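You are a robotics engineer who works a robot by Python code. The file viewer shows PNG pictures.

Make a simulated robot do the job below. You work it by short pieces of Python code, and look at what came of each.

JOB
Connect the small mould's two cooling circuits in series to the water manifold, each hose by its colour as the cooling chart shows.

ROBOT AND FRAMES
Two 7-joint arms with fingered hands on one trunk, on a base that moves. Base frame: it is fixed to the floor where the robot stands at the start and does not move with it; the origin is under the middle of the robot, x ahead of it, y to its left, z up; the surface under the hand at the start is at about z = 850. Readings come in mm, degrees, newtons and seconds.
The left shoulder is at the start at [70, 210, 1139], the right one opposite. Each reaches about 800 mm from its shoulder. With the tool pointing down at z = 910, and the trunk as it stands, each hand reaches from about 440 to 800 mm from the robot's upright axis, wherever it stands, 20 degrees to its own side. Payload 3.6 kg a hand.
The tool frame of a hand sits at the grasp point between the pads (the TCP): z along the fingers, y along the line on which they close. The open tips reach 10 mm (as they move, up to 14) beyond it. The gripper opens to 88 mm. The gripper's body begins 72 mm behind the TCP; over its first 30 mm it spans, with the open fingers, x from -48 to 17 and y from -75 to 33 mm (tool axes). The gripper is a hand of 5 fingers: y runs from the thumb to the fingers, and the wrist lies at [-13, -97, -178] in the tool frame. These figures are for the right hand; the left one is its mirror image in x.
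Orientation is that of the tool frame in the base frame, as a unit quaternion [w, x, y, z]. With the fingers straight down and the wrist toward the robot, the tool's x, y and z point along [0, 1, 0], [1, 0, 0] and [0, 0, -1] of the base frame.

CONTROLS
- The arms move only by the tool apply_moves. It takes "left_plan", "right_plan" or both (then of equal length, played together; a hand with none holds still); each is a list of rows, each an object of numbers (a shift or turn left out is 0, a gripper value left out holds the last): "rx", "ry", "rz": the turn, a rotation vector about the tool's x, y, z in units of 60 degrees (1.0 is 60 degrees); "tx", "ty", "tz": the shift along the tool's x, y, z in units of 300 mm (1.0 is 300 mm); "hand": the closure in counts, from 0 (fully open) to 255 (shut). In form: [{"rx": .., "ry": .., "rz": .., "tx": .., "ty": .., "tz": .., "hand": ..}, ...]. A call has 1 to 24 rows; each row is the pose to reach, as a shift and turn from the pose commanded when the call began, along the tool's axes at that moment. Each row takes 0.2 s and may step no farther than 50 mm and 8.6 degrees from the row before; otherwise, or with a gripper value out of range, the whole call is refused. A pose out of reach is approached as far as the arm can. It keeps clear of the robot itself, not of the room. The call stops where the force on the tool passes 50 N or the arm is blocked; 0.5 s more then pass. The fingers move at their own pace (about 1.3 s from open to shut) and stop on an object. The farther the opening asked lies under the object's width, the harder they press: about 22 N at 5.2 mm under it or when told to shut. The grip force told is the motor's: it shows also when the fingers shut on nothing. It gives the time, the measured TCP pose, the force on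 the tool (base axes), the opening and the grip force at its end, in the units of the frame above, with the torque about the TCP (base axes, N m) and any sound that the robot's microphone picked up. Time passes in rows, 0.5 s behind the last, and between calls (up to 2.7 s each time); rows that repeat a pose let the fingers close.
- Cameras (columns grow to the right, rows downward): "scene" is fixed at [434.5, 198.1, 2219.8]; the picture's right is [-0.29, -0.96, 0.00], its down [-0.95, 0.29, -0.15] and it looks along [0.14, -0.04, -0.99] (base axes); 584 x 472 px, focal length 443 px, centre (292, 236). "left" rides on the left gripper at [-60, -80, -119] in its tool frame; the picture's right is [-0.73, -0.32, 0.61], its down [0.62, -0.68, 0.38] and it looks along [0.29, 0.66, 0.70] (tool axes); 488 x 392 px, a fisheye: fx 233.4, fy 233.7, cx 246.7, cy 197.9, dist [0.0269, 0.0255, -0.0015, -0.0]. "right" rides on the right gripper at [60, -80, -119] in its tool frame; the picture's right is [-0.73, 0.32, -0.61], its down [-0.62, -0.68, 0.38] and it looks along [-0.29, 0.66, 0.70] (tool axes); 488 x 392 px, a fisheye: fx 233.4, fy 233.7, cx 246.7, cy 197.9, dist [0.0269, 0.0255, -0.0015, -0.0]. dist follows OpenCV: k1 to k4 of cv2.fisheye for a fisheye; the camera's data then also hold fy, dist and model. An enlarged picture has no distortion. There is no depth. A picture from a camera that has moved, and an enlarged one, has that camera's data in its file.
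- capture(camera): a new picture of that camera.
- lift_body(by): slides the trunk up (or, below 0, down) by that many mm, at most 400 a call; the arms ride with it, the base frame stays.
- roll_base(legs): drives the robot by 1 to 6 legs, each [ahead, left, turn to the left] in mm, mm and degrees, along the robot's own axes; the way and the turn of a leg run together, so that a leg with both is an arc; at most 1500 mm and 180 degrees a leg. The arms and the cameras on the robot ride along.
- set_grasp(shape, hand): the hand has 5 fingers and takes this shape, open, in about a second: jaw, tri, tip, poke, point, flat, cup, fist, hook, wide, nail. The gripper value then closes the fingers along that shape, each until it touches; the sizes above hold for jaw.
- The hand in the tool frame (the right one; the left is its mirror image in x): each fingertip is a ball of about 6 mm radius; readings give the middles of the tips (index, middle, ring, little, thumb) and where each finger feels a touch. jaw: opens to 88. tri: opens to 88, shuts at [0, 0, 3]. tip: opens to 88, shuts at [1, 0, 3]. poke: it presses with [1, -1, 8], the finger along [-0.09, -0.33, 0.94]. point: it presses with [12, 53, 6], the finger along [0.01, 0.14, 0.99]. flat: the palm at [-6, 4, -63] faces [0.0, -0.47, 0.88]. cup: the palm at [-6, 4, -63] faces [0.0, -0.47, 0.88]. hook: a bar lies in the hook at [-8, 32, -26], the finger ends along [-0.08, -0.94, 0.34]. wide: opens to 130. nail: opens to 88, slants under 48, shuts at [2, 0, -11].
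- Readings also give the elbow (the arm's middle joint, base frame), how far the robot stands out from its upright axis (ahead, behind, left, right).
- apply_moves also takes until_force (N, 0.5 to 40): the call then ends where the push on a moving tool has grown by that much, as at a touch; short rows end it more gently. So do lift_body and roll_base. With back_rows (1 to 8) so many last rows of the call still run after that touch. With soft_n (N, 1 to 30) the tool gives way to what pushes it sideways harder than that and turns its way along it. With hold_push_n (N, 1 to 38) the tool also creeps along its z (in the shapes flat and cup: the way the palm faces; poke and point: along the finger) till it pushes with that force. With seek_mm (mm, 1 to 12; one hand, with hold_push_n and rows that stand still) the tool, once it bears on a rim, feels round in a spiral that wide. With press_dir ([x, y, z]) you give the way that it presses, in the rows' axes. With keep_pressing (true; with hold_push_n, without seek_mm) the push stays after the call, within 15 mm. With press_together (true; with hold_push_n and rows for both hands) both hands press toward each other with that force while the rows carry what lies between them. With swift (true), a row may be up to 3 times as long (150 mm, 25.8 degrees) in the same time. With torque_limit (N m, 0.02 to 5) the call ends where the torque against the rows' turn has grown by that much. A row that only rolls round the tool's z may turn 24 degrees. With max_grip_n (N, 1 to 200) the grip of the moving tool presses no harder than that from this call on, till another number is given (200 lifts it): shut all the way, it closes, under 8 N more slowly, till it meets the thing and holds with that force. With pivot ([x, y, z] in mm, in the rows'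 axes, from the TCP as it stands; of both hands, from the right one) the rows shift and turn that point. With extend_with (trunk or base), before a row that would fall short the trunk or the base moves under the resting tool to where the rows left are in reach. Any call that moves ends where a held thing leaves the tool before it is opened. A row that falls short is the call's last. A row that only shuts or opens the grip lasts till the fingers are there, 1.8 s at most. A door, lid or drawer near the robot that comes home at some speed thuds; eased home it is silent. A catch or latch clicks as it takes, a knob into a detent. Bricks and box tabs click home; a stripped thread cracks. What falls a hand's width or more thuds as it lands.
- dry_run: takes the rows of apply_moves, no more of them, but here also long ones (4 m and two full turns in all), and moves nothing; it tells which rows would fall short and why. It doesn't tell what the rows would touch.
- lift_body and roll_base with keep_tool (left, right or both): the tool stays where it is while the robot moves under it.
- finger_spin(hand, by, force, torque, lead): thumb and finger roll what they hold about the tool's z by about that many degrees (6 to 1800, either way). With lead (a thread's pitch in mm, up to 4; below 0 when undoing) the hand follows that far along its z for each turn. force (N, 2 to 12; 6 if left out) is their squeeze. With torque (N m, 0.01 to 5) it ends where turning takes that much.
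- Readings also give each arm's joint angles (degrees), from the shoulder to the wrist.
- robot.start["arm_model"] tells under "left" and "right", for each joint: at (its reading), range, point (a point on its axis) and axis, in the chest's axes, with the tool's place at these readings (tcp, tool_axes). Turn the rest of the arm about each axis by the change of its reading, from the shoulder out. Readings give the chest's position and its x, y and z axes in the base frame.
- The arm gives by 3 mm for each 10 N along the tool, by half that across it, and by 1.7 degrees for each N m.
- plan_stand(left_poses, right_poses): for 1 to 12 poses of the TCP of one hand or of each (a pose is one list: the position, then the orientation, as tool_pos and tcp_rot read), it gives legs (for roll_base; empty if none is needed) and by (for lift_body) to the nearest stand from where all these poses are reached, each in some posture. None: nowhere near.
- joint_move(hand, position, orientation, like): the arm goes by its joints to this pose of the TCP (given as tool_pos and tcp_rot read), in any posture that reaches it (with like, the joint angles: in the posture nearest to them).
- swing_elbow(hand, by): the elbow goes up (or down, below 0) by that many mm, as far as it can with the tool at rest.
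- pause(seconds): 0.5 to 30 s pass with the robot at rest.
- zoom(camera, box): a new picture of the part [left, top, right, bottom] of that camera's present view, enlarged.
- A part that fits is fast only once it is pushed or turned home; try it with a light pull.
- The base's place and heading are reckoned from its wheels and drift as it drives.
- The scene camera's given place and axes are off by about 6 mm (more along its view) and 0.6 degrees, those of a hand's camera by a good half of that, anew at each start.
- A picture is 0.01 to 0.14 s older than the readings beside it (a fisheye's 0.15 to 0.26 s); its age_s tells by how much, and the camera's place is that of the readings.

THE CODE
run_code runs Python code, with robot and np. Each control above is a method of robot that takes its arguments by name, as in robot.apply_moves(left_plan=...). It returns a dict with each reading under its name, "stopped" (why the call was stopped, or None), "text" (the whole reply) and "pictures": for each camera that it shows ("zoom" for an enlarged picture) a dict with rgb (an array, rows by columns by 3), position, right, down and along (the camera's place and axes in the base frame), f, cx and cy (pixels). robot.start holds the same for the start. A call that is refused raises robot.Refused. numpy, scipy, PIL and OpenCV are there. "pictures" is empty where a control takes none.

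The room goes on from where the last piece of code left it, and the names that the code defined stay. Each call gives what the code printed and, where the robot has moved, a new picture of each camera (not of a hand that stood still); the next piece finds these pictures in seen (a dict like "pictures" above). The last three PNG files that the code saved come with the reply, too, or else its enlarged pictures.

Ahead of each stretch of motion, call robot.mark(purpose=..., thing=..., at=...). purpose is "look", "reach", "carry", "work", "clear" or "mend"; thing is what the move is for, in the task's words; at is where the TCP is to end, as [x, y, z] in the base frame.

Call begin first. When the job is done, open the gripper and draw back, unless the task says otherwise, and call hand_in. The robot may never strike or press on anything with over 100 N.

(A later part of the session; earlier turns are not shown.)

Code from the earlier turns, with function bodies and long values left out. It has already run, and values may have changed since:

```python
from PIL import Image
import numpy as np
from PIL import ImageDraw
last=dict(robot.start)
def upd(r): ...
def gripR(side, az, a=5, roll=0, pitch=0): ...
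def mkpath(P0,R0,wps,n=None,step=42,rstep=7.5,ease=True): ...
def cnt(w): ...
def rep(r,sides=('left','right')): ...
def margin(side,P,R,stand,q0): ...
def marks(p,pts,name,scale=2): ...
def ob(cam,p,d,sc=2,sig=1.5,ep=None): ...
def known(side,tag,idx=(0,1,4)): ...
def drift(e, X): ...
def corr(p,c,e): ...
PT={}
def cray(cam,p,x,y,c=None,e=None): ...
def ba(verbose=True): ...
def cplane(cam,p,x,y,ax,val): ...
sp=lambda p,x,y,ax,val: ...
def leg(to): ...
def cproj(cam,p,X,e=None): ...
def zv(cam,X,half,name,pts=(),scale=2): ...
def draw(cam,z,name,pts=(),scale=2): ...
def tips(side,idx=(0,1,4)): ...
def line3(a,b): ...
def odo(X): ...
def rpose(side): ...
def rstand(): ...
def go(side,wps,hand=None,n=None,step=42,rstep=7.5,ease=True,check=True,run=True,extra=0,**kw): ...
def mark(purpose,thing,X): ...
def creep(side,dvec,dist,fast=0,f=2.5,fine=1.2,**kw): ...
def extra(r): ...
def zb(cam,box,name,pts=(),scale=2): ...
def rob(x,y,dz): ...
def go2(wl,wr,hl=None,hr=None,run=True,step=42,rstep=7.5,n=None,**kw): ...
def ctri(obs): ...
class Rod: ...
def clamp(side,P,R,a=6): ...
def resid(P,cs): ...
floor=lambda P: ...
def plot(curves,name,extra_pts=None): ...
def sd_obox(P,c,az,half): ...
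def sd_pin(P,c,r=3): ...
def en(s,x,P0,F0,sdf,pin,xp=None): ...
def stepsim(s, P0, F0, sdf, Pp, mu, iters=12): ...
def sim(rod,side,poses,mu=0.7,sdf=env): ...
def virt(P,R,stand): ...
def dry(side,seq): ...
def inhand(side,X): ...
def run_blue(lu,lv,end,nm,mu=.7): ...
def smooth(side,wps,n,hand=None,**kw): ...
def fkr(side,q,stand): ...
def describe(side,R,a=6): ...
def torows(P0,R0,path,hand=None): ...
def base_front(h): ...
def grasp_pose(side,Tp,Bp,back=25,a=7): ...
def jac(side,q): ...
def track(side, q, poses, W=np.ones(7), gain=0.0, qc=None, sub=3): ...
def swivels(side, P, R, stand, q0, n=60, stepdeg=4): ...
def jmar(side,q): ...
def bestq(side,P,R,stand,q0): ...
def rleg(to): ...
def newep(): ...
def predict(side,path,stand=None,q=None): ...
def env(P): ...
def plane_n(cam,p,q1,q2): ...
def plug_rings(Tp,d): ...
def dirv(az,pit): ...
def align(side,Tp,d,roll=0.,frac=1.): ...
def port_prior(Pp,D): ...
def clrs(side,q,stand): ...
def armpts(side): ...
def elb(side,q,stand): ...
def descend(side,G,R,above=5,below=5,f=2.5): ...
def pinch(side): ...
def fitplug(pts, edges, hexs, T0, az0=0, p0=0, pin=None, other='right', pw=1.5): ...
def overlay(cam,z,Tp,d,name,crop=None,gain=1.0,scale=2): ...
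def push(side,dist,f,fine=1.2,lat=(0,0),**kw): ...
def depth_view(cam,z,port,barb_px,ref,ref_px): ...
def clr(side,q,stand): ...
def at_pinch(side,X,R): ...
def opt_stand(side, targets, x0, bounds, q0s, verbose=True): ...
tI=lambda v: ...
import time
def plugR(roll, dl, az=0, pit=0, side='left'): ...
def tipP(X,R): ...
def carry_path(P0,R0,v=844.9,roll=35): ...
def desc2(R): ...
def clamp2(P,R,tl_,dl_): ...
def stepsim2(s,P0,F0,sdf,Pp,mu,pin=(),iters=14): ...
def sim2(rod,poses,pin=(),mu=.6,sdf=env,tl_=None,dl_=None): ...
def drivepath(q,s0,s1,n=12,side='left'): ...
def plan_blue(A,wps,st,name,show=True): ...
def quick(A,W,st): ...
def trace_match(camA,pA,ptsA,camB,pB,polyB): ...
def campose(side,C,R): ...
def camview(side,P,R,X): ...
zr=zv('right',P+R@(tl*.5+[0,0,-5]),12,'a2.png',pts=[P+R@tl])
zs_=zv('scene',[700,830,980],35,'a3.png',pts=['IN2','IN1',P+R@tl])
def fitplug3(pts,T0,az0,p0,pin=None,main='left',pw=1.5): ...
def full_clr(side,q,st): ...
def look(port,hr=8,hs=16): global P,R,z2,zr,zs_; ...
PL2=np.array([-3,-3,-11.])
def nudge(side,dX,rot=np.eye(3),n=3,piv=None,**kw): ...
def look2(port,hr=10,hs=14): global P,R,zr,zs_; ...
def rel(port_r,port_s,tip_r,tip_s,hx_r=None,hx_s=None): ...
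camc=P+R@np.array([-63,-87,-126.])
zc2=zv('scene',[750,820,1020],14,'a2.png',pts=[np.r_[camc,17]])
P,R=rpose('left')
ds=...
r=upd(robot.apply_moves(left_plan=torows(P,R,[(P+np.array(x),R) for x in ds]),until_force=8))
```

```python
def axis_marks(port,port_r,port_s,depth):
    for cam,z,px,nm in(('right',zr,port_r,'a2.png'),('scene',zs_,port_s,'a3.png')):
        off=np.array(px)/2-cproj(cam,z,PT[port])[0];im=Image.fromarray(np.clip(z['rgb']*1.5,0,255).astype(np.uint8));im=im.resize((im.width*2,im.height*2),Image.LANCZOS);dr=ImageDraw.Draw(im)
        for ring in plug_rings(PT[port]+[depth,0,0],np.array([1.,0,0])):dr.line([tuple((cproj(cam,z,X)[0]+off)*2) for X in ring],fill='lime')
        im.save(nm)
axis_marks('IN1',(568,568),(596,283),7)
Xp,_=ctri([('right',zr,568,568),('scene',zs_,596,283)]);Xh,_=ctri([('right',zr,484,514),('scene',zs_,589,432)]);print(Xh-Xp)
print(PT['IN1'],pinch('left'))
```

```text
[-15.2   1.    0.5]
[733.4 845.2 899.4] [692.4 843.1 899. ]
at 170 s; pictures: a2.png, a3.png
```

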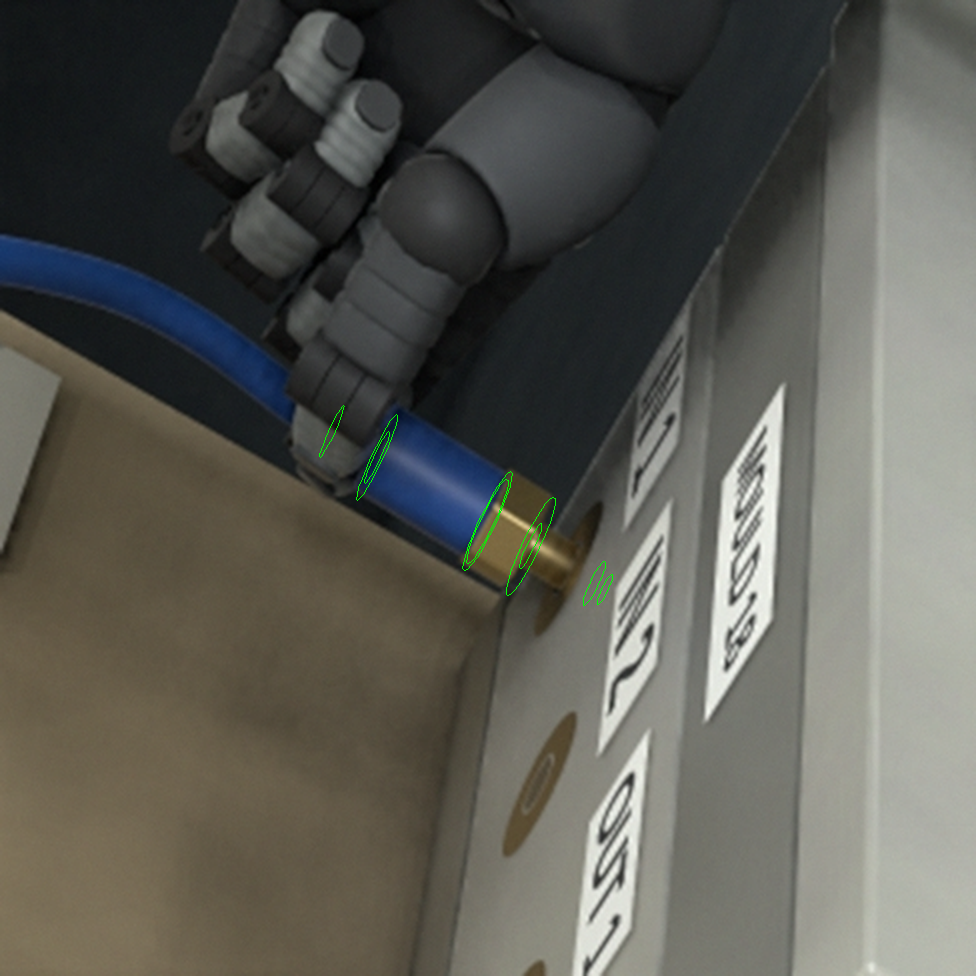

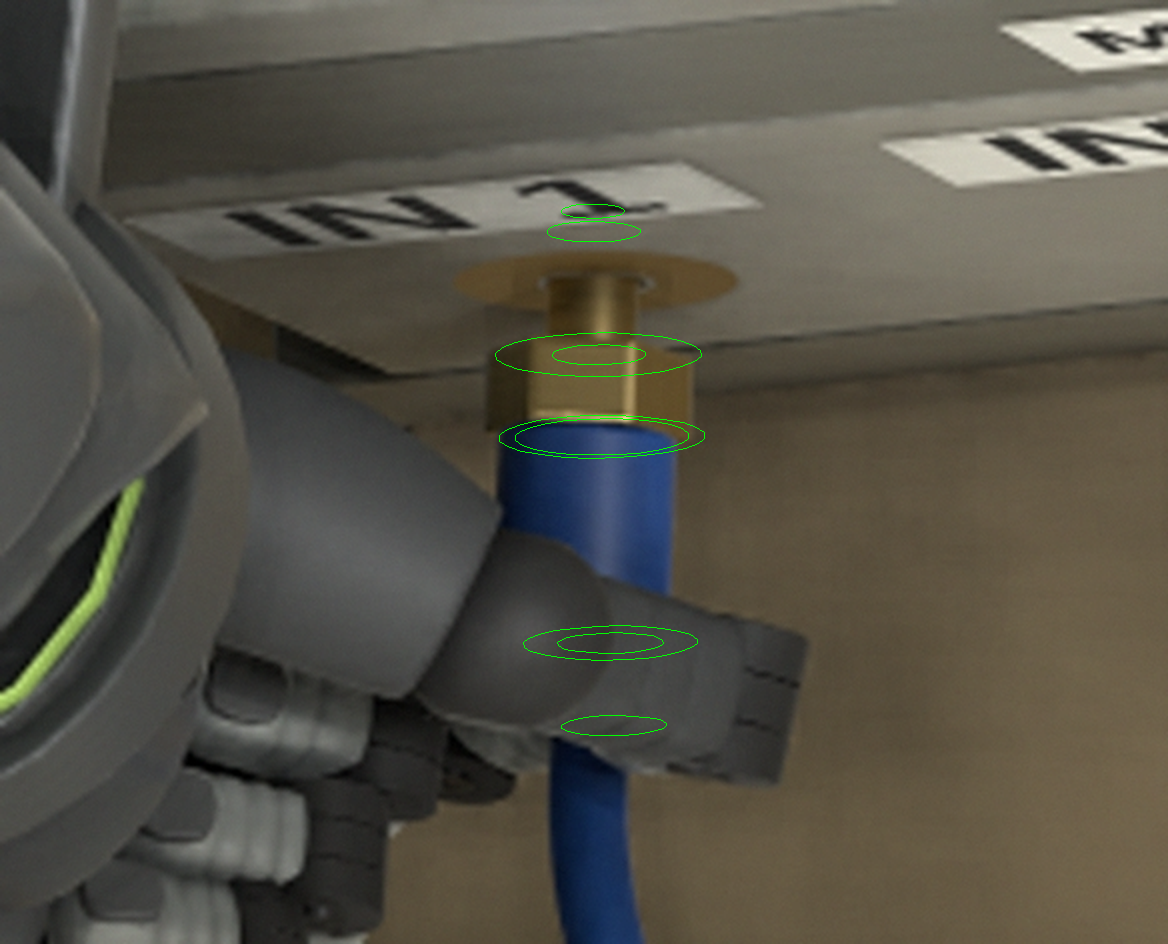

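```python
r=push('left',13.5,19,fine=0.9,lat=(-2,-0.5));look2('IN1',8,10);print(pinch('left'))
```

```text
t 173.8 stopped None stand [ 223.4  560.5  -30.4 1384.5]
left P [702.8 833.3 887.7] F [-18.3  -0.9  -2.4] w 0.2 g 20.0 q [64.9, 81.3, -124.0, 92.8, 76.3, -39.0, 132.8]
 tip [744.9 848.8 914.3] ['left_touch: [[-4.0, 4.2, -10.1], -, -, -, [-0.6, -6.6, -13.2]]', 'heard: snap']
[698.8 841.3 897.3]
at 174 s; pictures: scene, left, a2.png, a3.png
```

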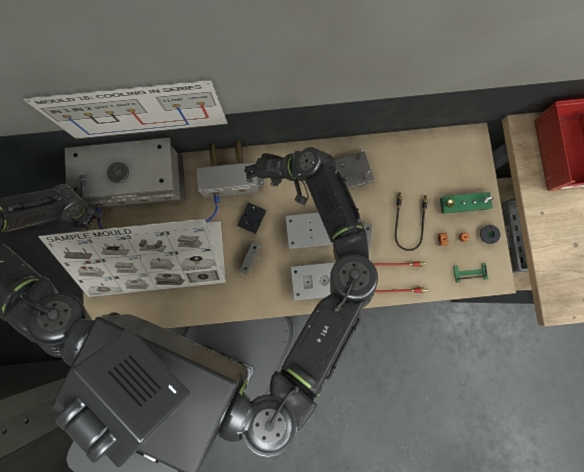

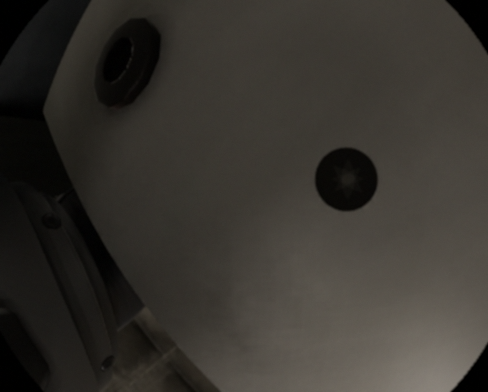

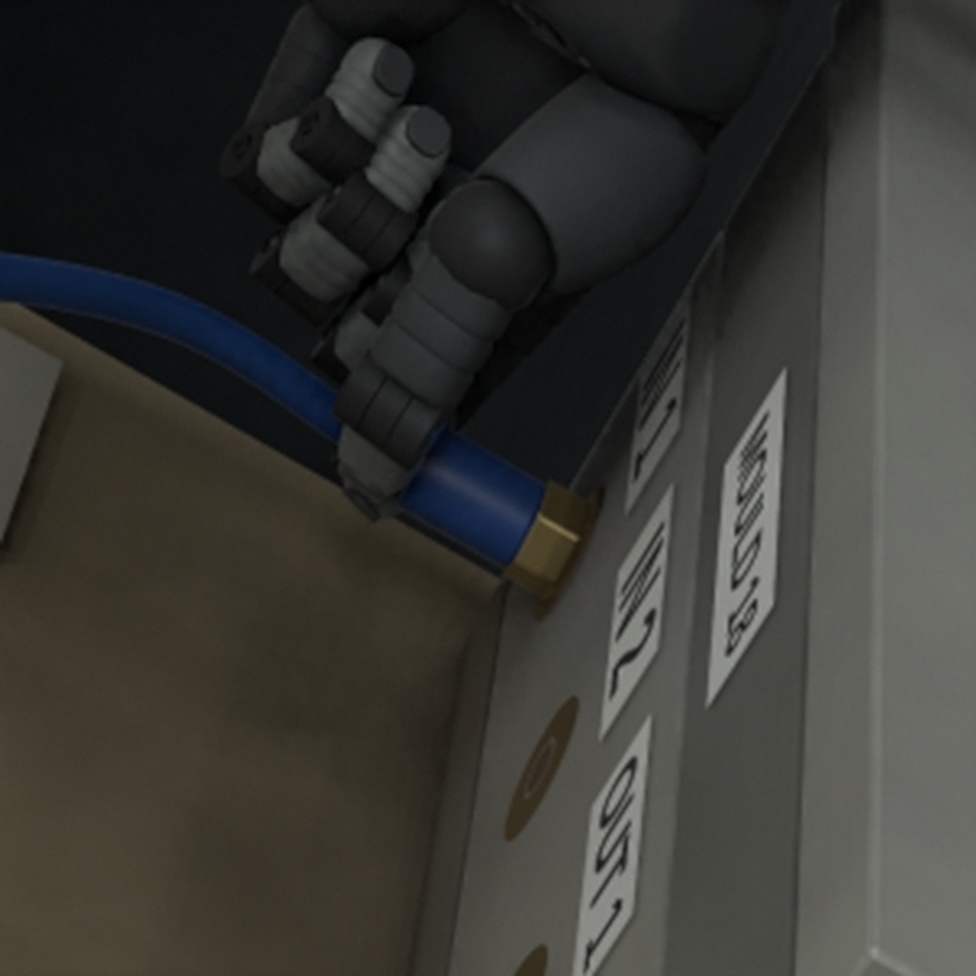

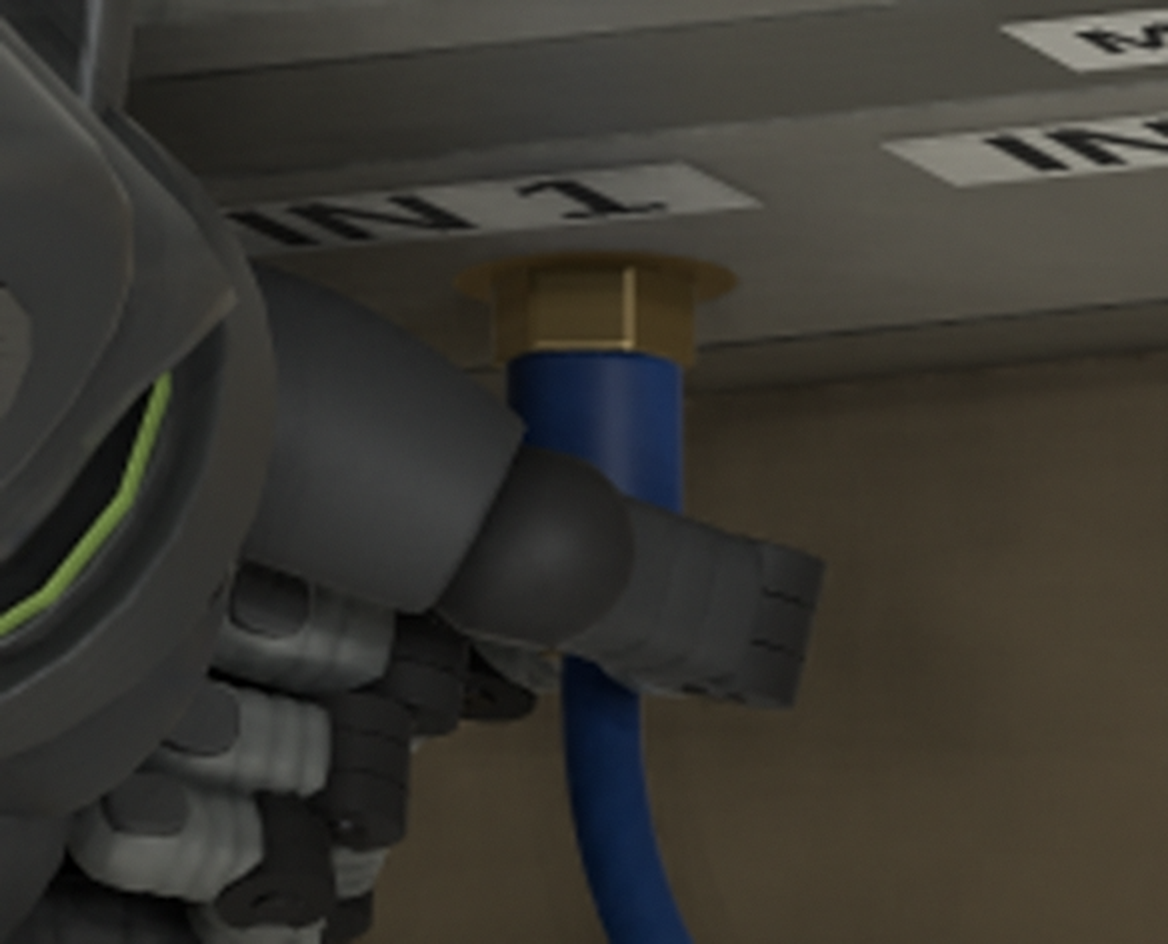

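```python
P,R=rpose('left');r=upd(robot.apply_moves(left_plan=torows(P,R,[(P+[-x,0,0],R) for x in(3,6,8.5,10.5)])));rep(r,('left',));print(extra(r));look2('IN1',8,10)
zw=zv('right',[660,650,920],60,'a1.png')
```

```text
t 174.9 stopped None stand [ 229.4  561.   -30.4 1385.3]
left P [703.6 832.9 885.9] F [ 0.6 -0.1 -2.3] w 0.9 g 19.8 q [64.7, 82.3, -123.9, 94.5, 74.4, -38.9, 134.3]
['left_touch: [[-4.1, 2.6, -11.3], -, -, -, [-0.5, -5.4, -12.7]]', "left joints allow a turn about the tool's z of: [40.0, -80.0]"]
at 175 s; pictures: scene, right, a2.png, a3.png, a1.png
```

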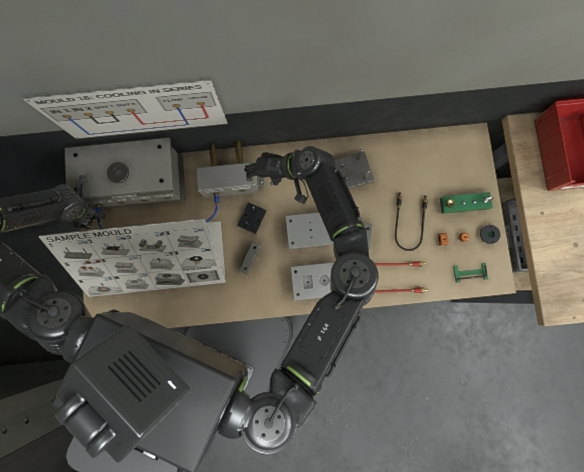

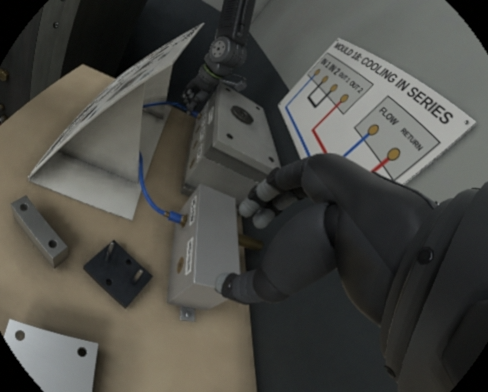

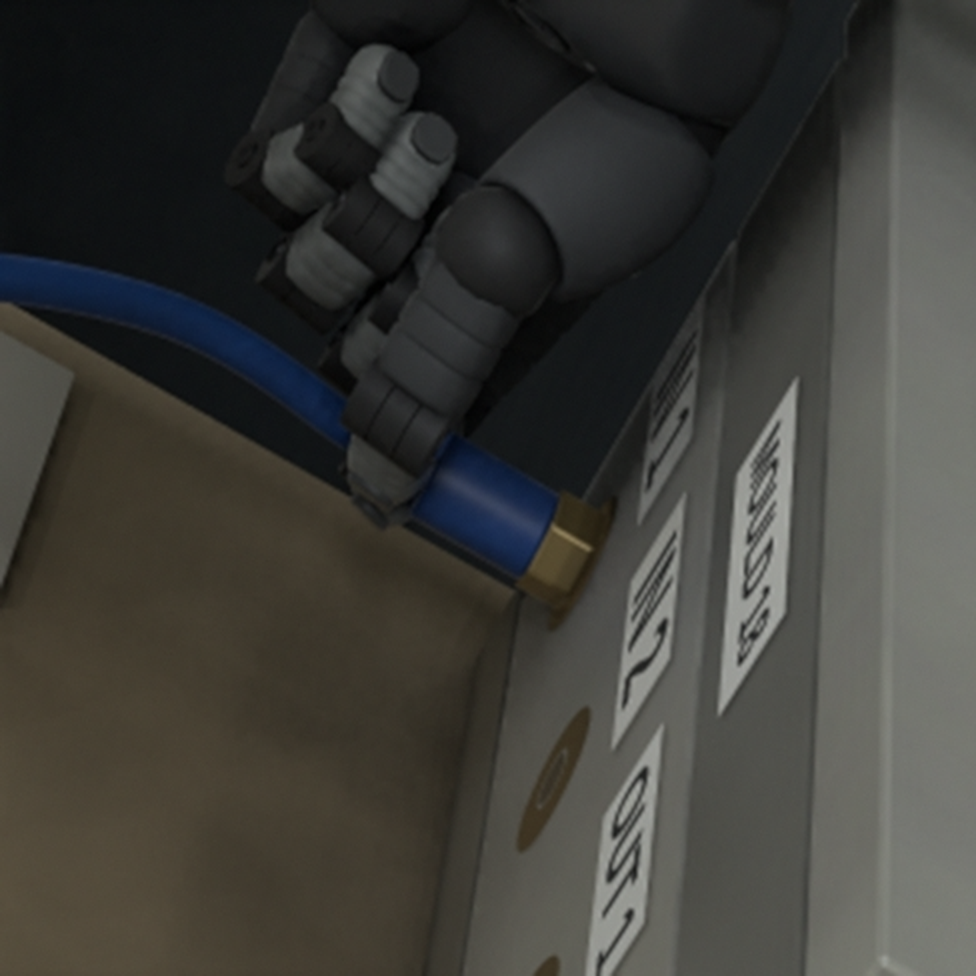

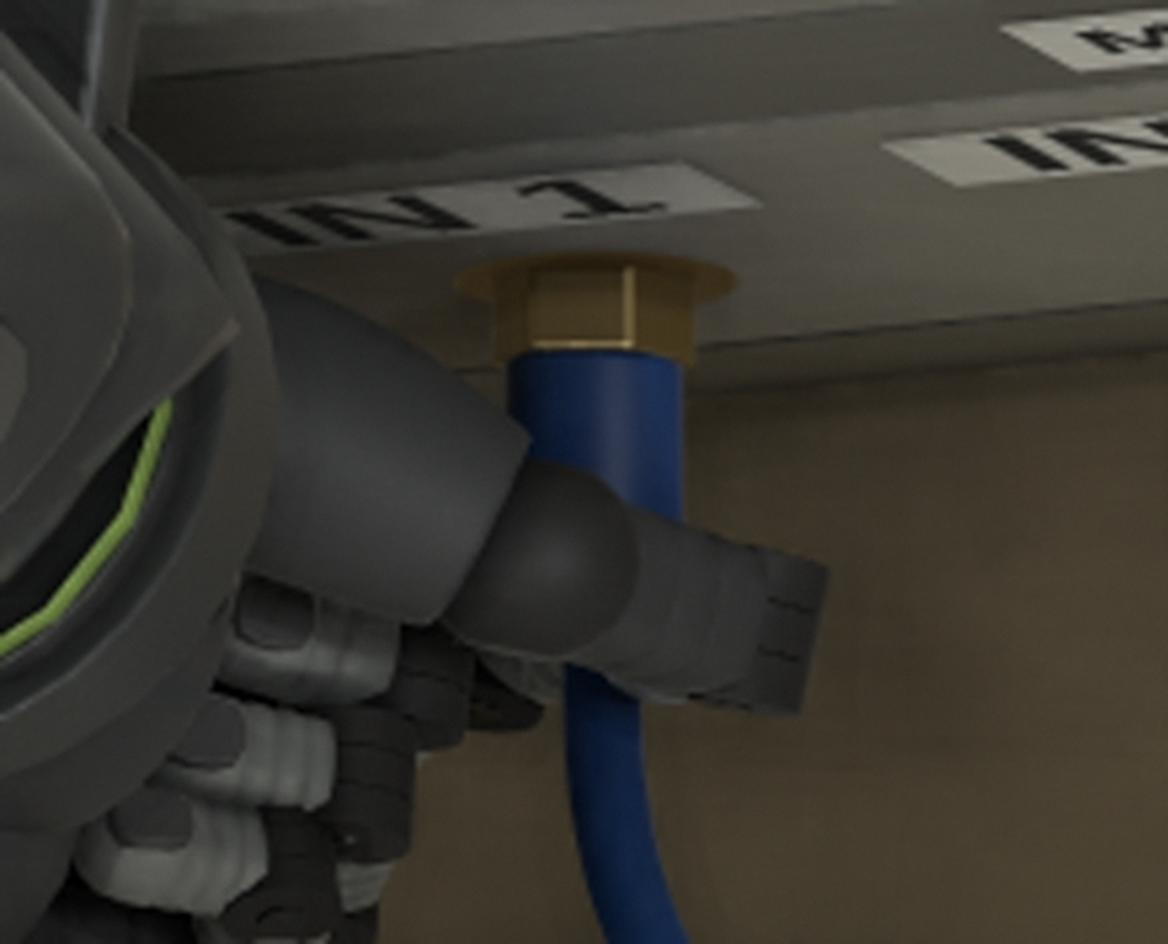

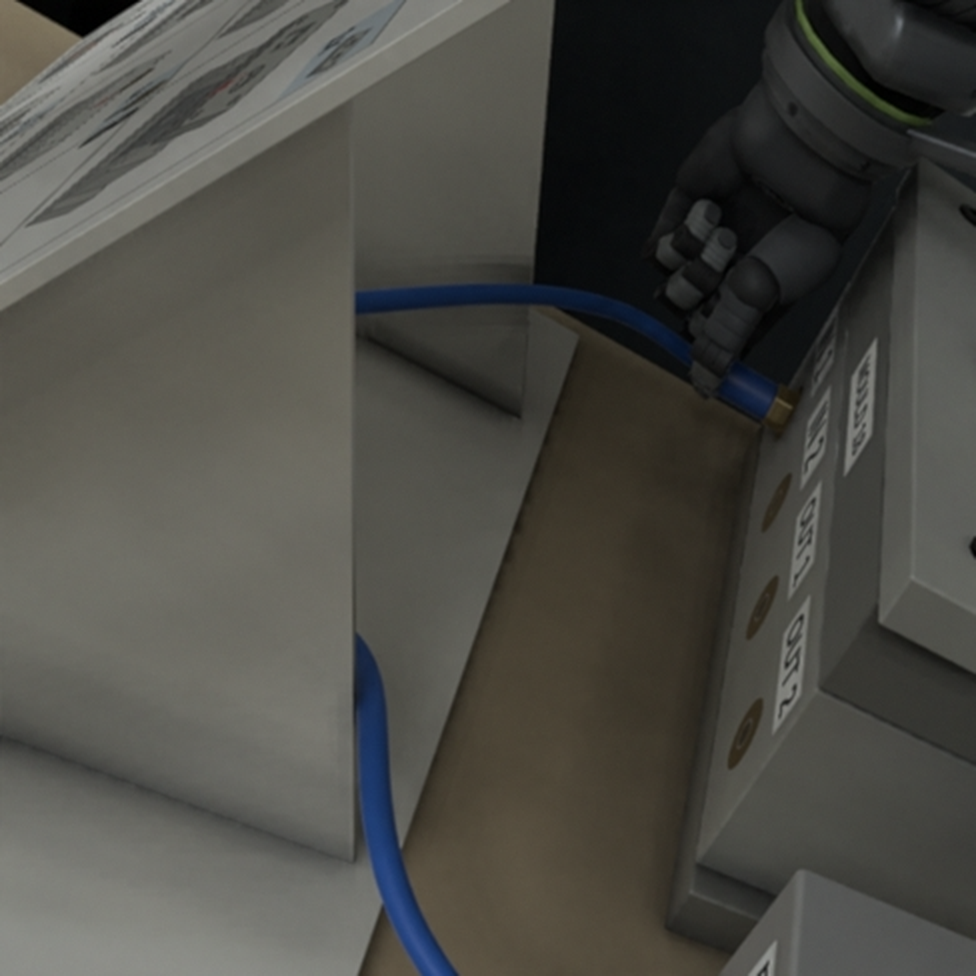

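```python
P,R=rpose('left');r=upd(robot.apply_moves(left_plan=torows(P,R,[(P+[-x,0,0],R) for x in(2,4)])));rep(r,('left',));print(extra(r))
zs_=zv('scene',PT['IN1']+[-18,0,3],10,'a1.png')
zR=zv('scene',[417,-100,858],30,'a2.png');zK=zv('scene',[655,-118,858],30,'a3.png',pts=['klT','krT','klB','krB'])
```

```text
t 175.5 stopped None stand [ 231.3  561.1  -30.4 1384.6]
left P [701.1 831.4 886.5] F [ 7.7 -0.8 -1.1] w 1.7 g 19.9 q [64.6, 82.6, -123.9, 95.1, 73.7, -38.8, 134.8]
['left_touch: [[-3.0, 2.0, -11.7], -, -, -, [-0.8, -4.6, -13.4]]', "left joints allow a turn about the tool's z of: [40.0, -80.0]"]
a3.png klT 393 329
a3.png krT 794 377
a3.png klB 375 575
a3.png krB 774 621
at 175 s; pictures: scene, a1.png, a2.png, a3.png
```

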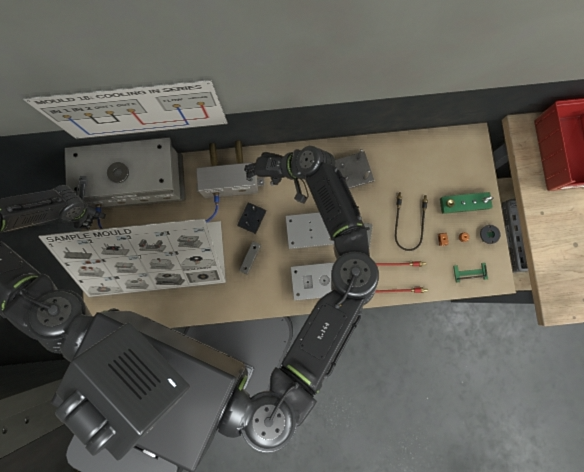

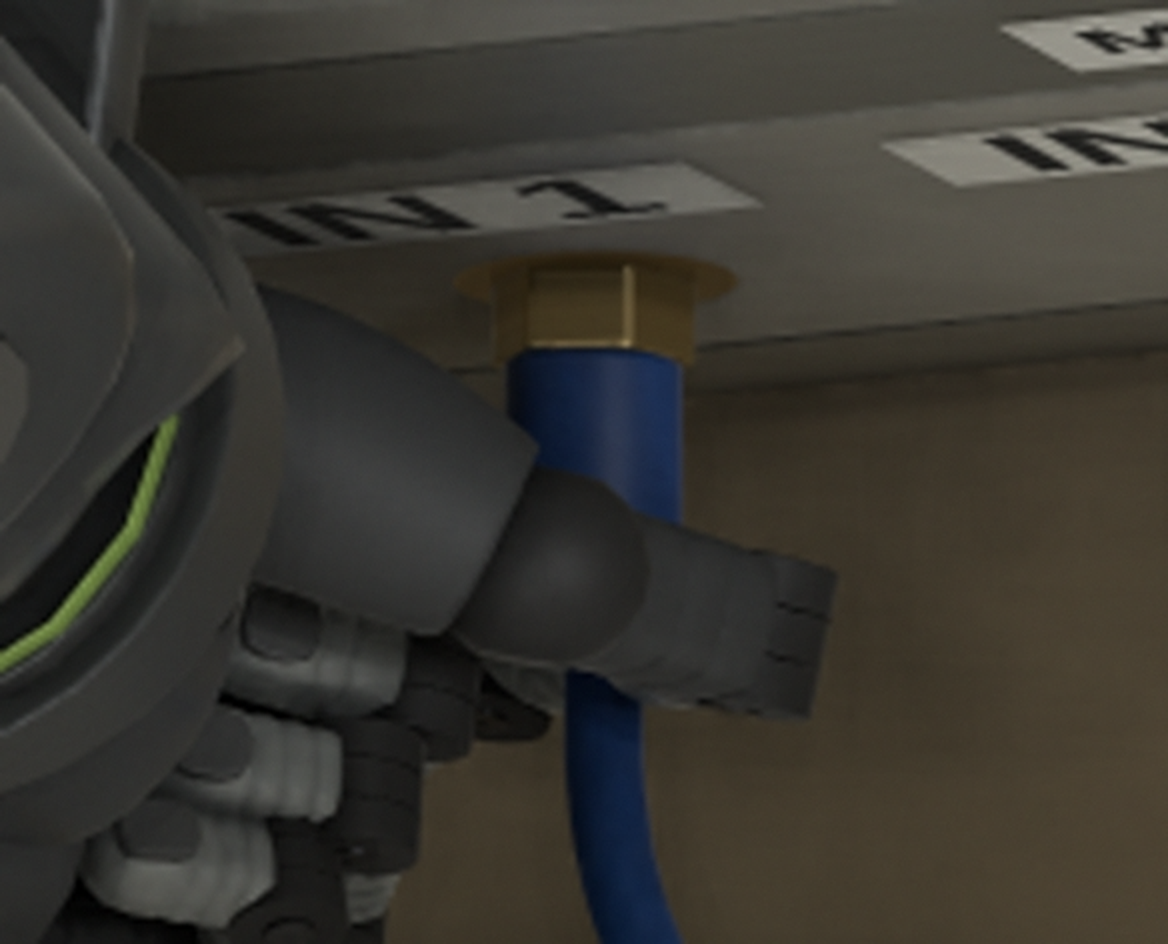

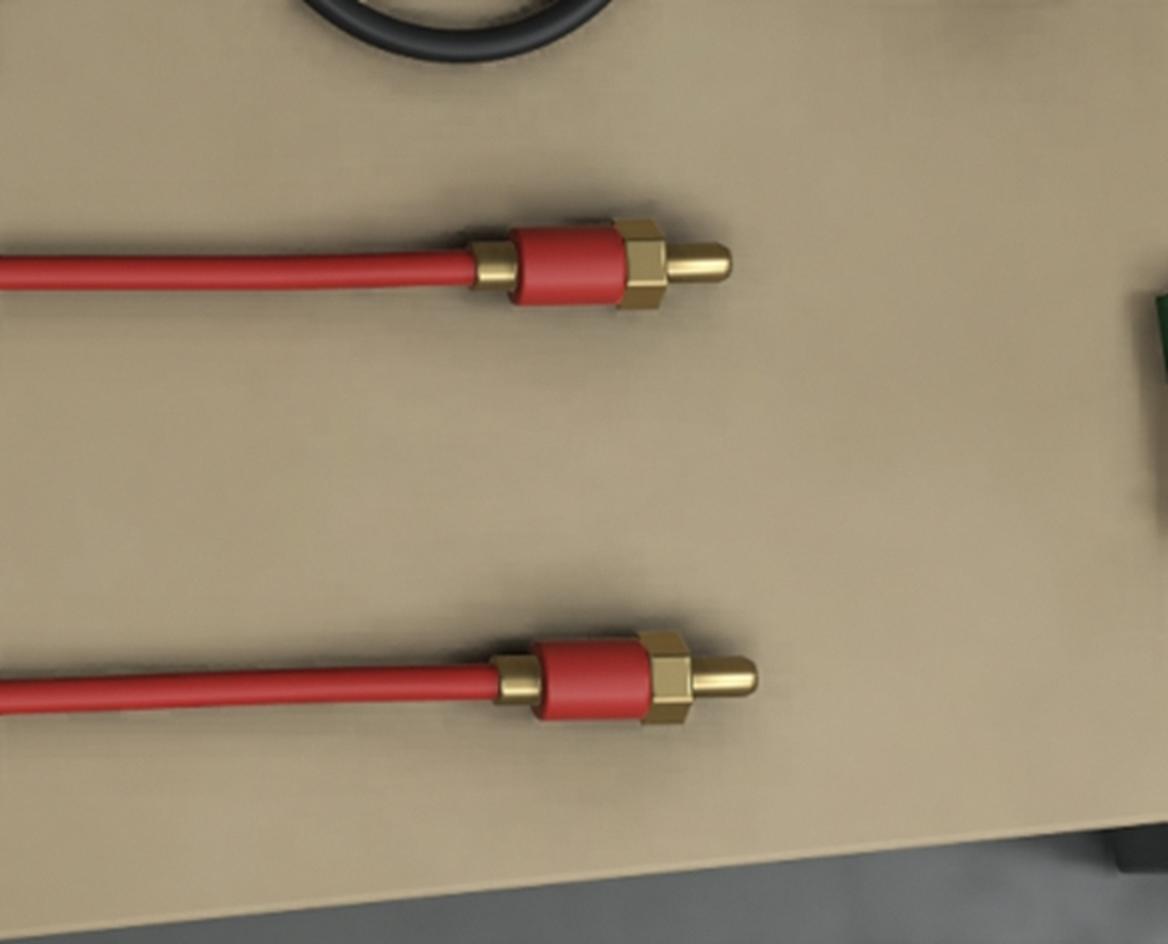

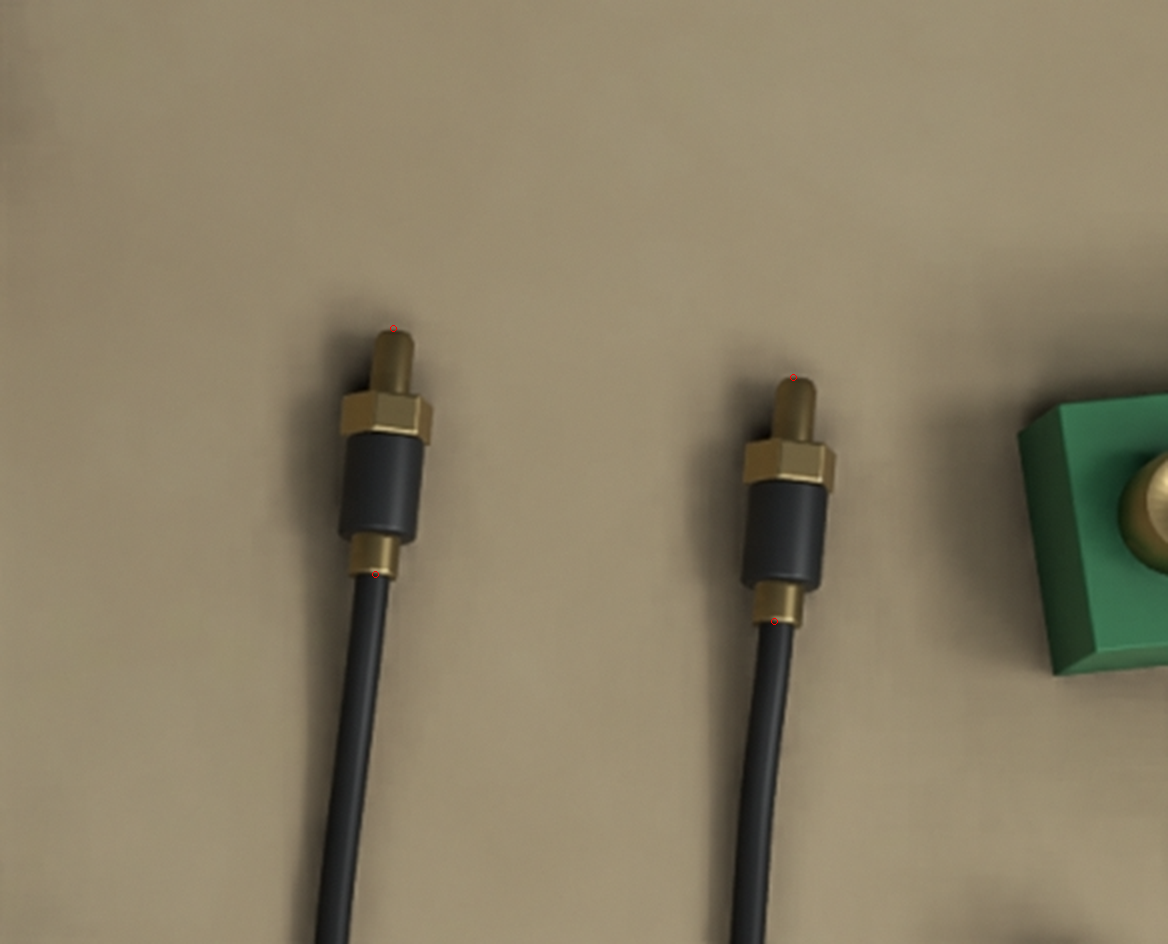

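```python
for k,px in dict(r1T=(732,262),r1B=(472,266),r2T=(758,676),r2B=(495,680)).items():PT[k]=sp(zR,px[0]/2,px[1]/2,2,858.4);print(k,PT[k])
print('leg',sp(zR,1115/2,872/2,2,0))
zf=zb('scene',[384,200,584,472],'a1.png')
kT=sp(zK,395/2,331/2,2,858.4);kB=sp(zK,374/2,575/2,2,858.4);dK=(kT-kB)/np.linalg.norm(kT-kB);azK=np.degrees(np.arctan2(dK[1],dK[0]));GK=kT-dK*46.5;print(kT,kB,azK,GK,PT['klT'],PT['klB'])
res=[]
for h in(-15,0,15,30):
  for u in(60,110,160):
    for v in(-350,-250,-150):
      for zc in(1300,):
        st=np.array([u,v,h,zc],float);R_=gripR('left',azK,3,0);b=bestq('left',at_pinch('left',GK,R_),R_,st,[70,50,-115,85,60,-65,145]);res.append((b[0],st,b[3]))
for x in sorted(res,key=lambda x:-x[0])[:22]:print(x)
```

```text
r1T [ 456.3 -133.1  858.4]
r1B [460.7 -82.7 858.4]
r2T [ 376.5 -126.5  858.4]
r2B [380.9 -75.9 858.4]
leg [ 297.2 -485.5    0. ]
[687.5 -83.4 858.4] [638.7 -72.5 858.4] -12.628632962632102 [642.1 -73.3 858.4] [687.5 -82.9 859.4] [638.2 -72.3 860.3]
(16, array([  60., -350.,   15., 1300.]), [67, -7, -122, 23, 66, -65, 115])
(15, array([  60., -350.,    0., 1300.]), [78, 20, -131, 60, 67, -66, 138])
(14, array([  60., -350.,  -15., 1300.]), [81, 43, -133, 78, 61, -67, 149])
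(13, array([ 110., -350.,   15., 1300.]), [78, 3, -134, 57, 68, -67, 137])
(12, array([ 160., -350.,   30., 1300.]), [75, -10, -131, 53, 64, -69, 133])
(11, array([  60., -250.,    0., 1300.]), [78, 6, -136, 53, 76, -70, 142])
(11, array([ 110., -350.,    0., 1300.]), [82, 25, -136, 77, 63, -68, 150])
(11, array([ 160., -350.,   15., 1300.]), [81, 10, -135, 75, 62, -70, 148])
(10, array([  60., -250.,  -15., 1300.]), [81, 29, -134, 74, 69, -71, 154])
(10, array([ 110., -350.,  -15., 1300.]), [82, 49, -134, 91, 55, -71, 157])
(10, array([ 110., -250.,   15., 1300.]), [76, -11, -136, 49, 75, -71, 139])
(9, array([ 110., -250.,    0., 1300.]), [82, 11, -136, 72, 71, -72, 154])
(9, array([ 160., -350.,    0., 1300.]), [83, 30, -136, 90, 57, -72, 159])
(9, array([ 160., -250.,   15., 1300.]), [81, -6, -138, 68, 73, -72, 153])
(8, array([  60., -150.,  -15., 1300.]), [81, 12, -137, 63, 81, -73, 155])
(7, array([ 110., -250.,  -15., 1300.]), [84, 32, -138, 88, 66, -73, 165])
(7, array([  60., -150.,    0., 1300.]), [72, -12, -137, 32, 85, -74, 136])
(7, array([ 110., -150.,    0., 1300.]), [80, -7, -140, 58, 84, -74, 153])
(7, array([ 160., -250.,    0., 1300.]), [84, 13, -139, 85, 69, -74, 165])
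(6, array([ 110., -150.,  -15., 1300.]), [83, 15, -138, 78, 77, -75, 166])
(6, array([ 160., -350.,  -15., 1300.]), [83, 52, -139, 102, 51, -74, 166])
(5, array([ 160., -150.,    0., 1300.]), [82, -4, -139, 73, 80, -76, 165])
at 175 s; pictures: a1.png
```

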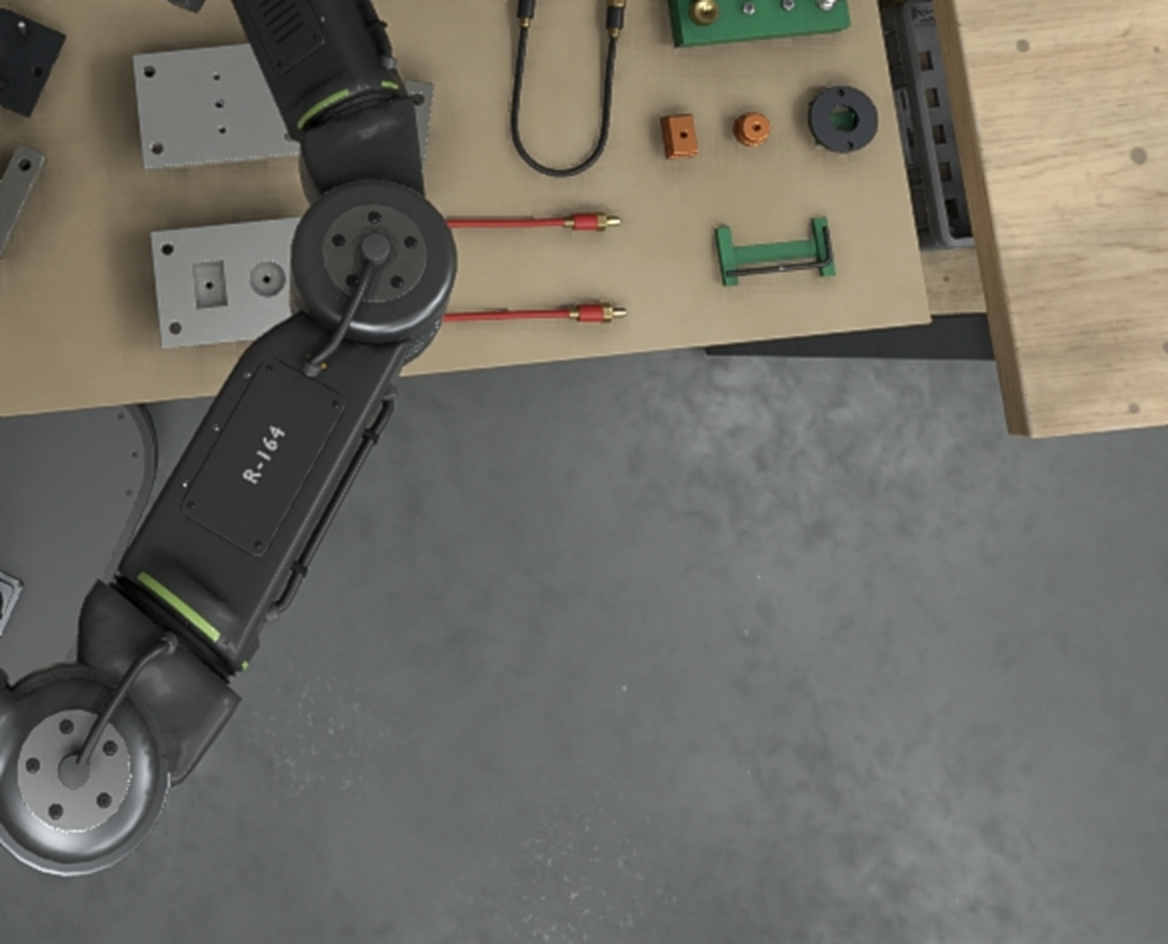

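```python
zt=zv('scene',[800,740,1002],48,'a2.png')
def env2(P):
    ring=np.maximum(np.hypot(P[:,0]-RING[0],P[:,1]-RING[1])-RING[2],P[:,2]-1010)
    return np.minimum(np.minimum(env(P),888-P[:,0]),np.maximum(ring,990-P[:,2]))
RING=np.r_[ctri([('scene',zc2,0,0),('scene',zc2,0,0)])[0][:0] if False else sp(zt,zt['cx'],zt['cy'],2,1010)[:2],30]
tl0=np.array([-50.,-3,-11]);dl0=np.array([-1.,0,0])
def HR(az,pit,roll):return plugR(roll,dl0,az,pit)
def HP(X,R):return np.array(X,float)-R@PL2
def hinge(rod,R):
    # nose-up torque on the pinch hinge, N mm (w=4e-4 N/mm)
    t=rod.EI/rod.ds*rod.x[1];d=R@dl0;g=np.cross(d*24,[0,0,-rod.Wp])@R[:,1]
    return -(t+g)*4e-4
rk=Rod(100,40,-1,2.8e6,750,1.2);Rd=HR(0,85,30);Pd=HP([790,700,1420],Rd);X=rk.solve(*clamp2(Pd,Rd,tl0,dl0));print(X[::3].round(),X[-2:].round(),hinge(rk,Rd),rk.x[:3]*rk.EI/rk.ds*4e-4)
for pit in(60,75,90,105):
    Rd=HR(0,pit,0);X=rk.solve(*clamp2(HP([790,700,1420],Rd),Rd,tl0,dl0));print(pit,X[-2:].round().tolist(),round(hinge(rk,Rd),1),(rk.x[:3]*rk.EI/rk.ds*4e-4).round(1))
```

```text
[[ 790.  700. 1417.]
 [ 790.  705. 1366.]
 [ 799.  722. 1318.]
 [ 805.  734. 1269.]
 [ 800.  727. 1219.]
 [ 788.  704. 1175.]
 [ 781.  691. 1126.]] [[ 779.  688. 1109.]
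 [ 775.  681. 1060.]] 0.8042917094952107 [-0.2 -1.3  4.1]
60 [[767.0, 686.0, 1112.0], [768.0, 678.0, 1063.0]] 5.6 [-1.4 -9.2  3. ]
75 [[778.0, 686.0, 1110.0], [779.0, 678.0, 1061.0]] 2.8 [-0.7 -4.6  3.2]
90 [[790.0, 687.0, 1109.0], [790.0, 678.0, 1060.0]] -0.0 [-0.   0.   3.3]
105 [[802.0, 686.0, 1110.0], [801.0, 678.0, 1061.0]] -2.8 [0.7 4.6 3.2]
at 175 s; pictures: a2.png
```

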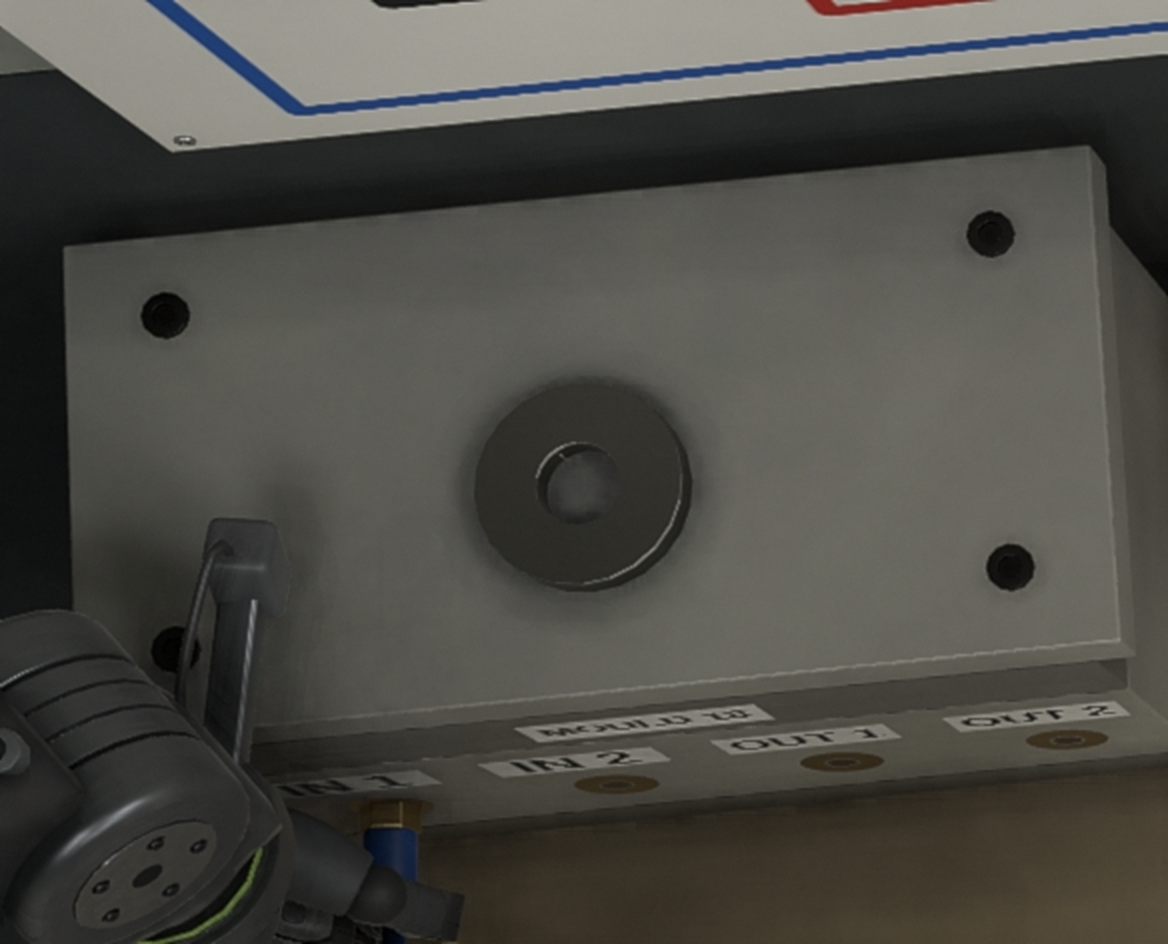

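```python
RING=np.r_[sp(zt,579/2,480/2,2,1010)[:2],30];print(RING,[sp(zt,x/2,y/2,2,1002).round() for x,y in[(65,247),(1088,147),(1118,640),(1010,567),(990,233)]])
def land(wp,mu=.7,sg=-1,name=None,leg=100,EI=2.8e6,Wp=750,verbose=True):
    rod=Rod(leg,40,sg,EI,Wp,1.2);ps=[(HP(X,HR(*o)),HR(*o)) for X,o in wp];rod.solve(*clamp2(*ps[0],tl0,dl0))
    path=[ps[0]]+mkpath(*ps[0],ps[1:],step=9,rstep=3,ease=False);path+=[path[-1]]*3
    Pp=rod.kin(rod.x,*clamp2(*ps[0],tl0,dl0))[0];out=[];tq=[]
    for P_,R_ in path:Pp=stepsim2(rod,*clamp2(P_,R_,tl0,dl0),env2,Pp,mu);out.append(Pp);tq.append(hinge(rod,R_))
    d=out[-1][-1]-out[-1][-2]
    if verbose:print('mu',mu,'barb',out[-1][-2].round(),'az',round(np.degrees(np.arctan2(d[1],d[0]))),'pit',round(np.degrees(np.arcsin(d[2]/50))),'tq',np.round(tq[::6]),round(tq[-1],1),'yaw tq',(rod.x[2]*rod.EI/rod.ds*4e-4).round(1))
    if name:plot(out[::5]+[out[-1]],name)
    return out,rod
t=time.time()
wpA=[((845,660,1385),(0,75,25)),((830,672,1330),(0,72,25)),((800,715,1220),(0,50,28)),((765,760,1110),(0,20,30)),((715,772,1045),(0,3,32)),((678,774,1020),(0,-2,33)),((676,774,960),(0,-3,33)),((676,774,899),(0,-3,33)),((698,774,899),(0,0,33))]
for mu in(.4,.9):o,rd=land(wpA,mu,name='a1.png')
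print(time.time()-t)
```

```text
[794.2 739.3  30. ] [array([ 882.,  888., 1002.]), array([ 882.,  590., 1002.]), array([ 733.,  591., 1002.]), array([ 758.,  620., 1002.]), array([ 859.,  620., 1002.])]
mu 0.4 barb [715. 661. 966.] az -4 pit 51 tq [ 3.  1. -2. -3. -2. -1.  1.  3.  5.  7.  5.  1.  5.  4.] 3.9 yaw tq -5.2
mu 0.9 barb [ 755.  650. 1004.] az -20 pit 3 tq [  3.   1.  -3.  -4.  -4.  -1.   0.   3.   5.   6.   1.  -9. -22. -11.] -11.3 yaw tq -13.4
22.996174097061157
at 175 s; pictures: a1.png
```

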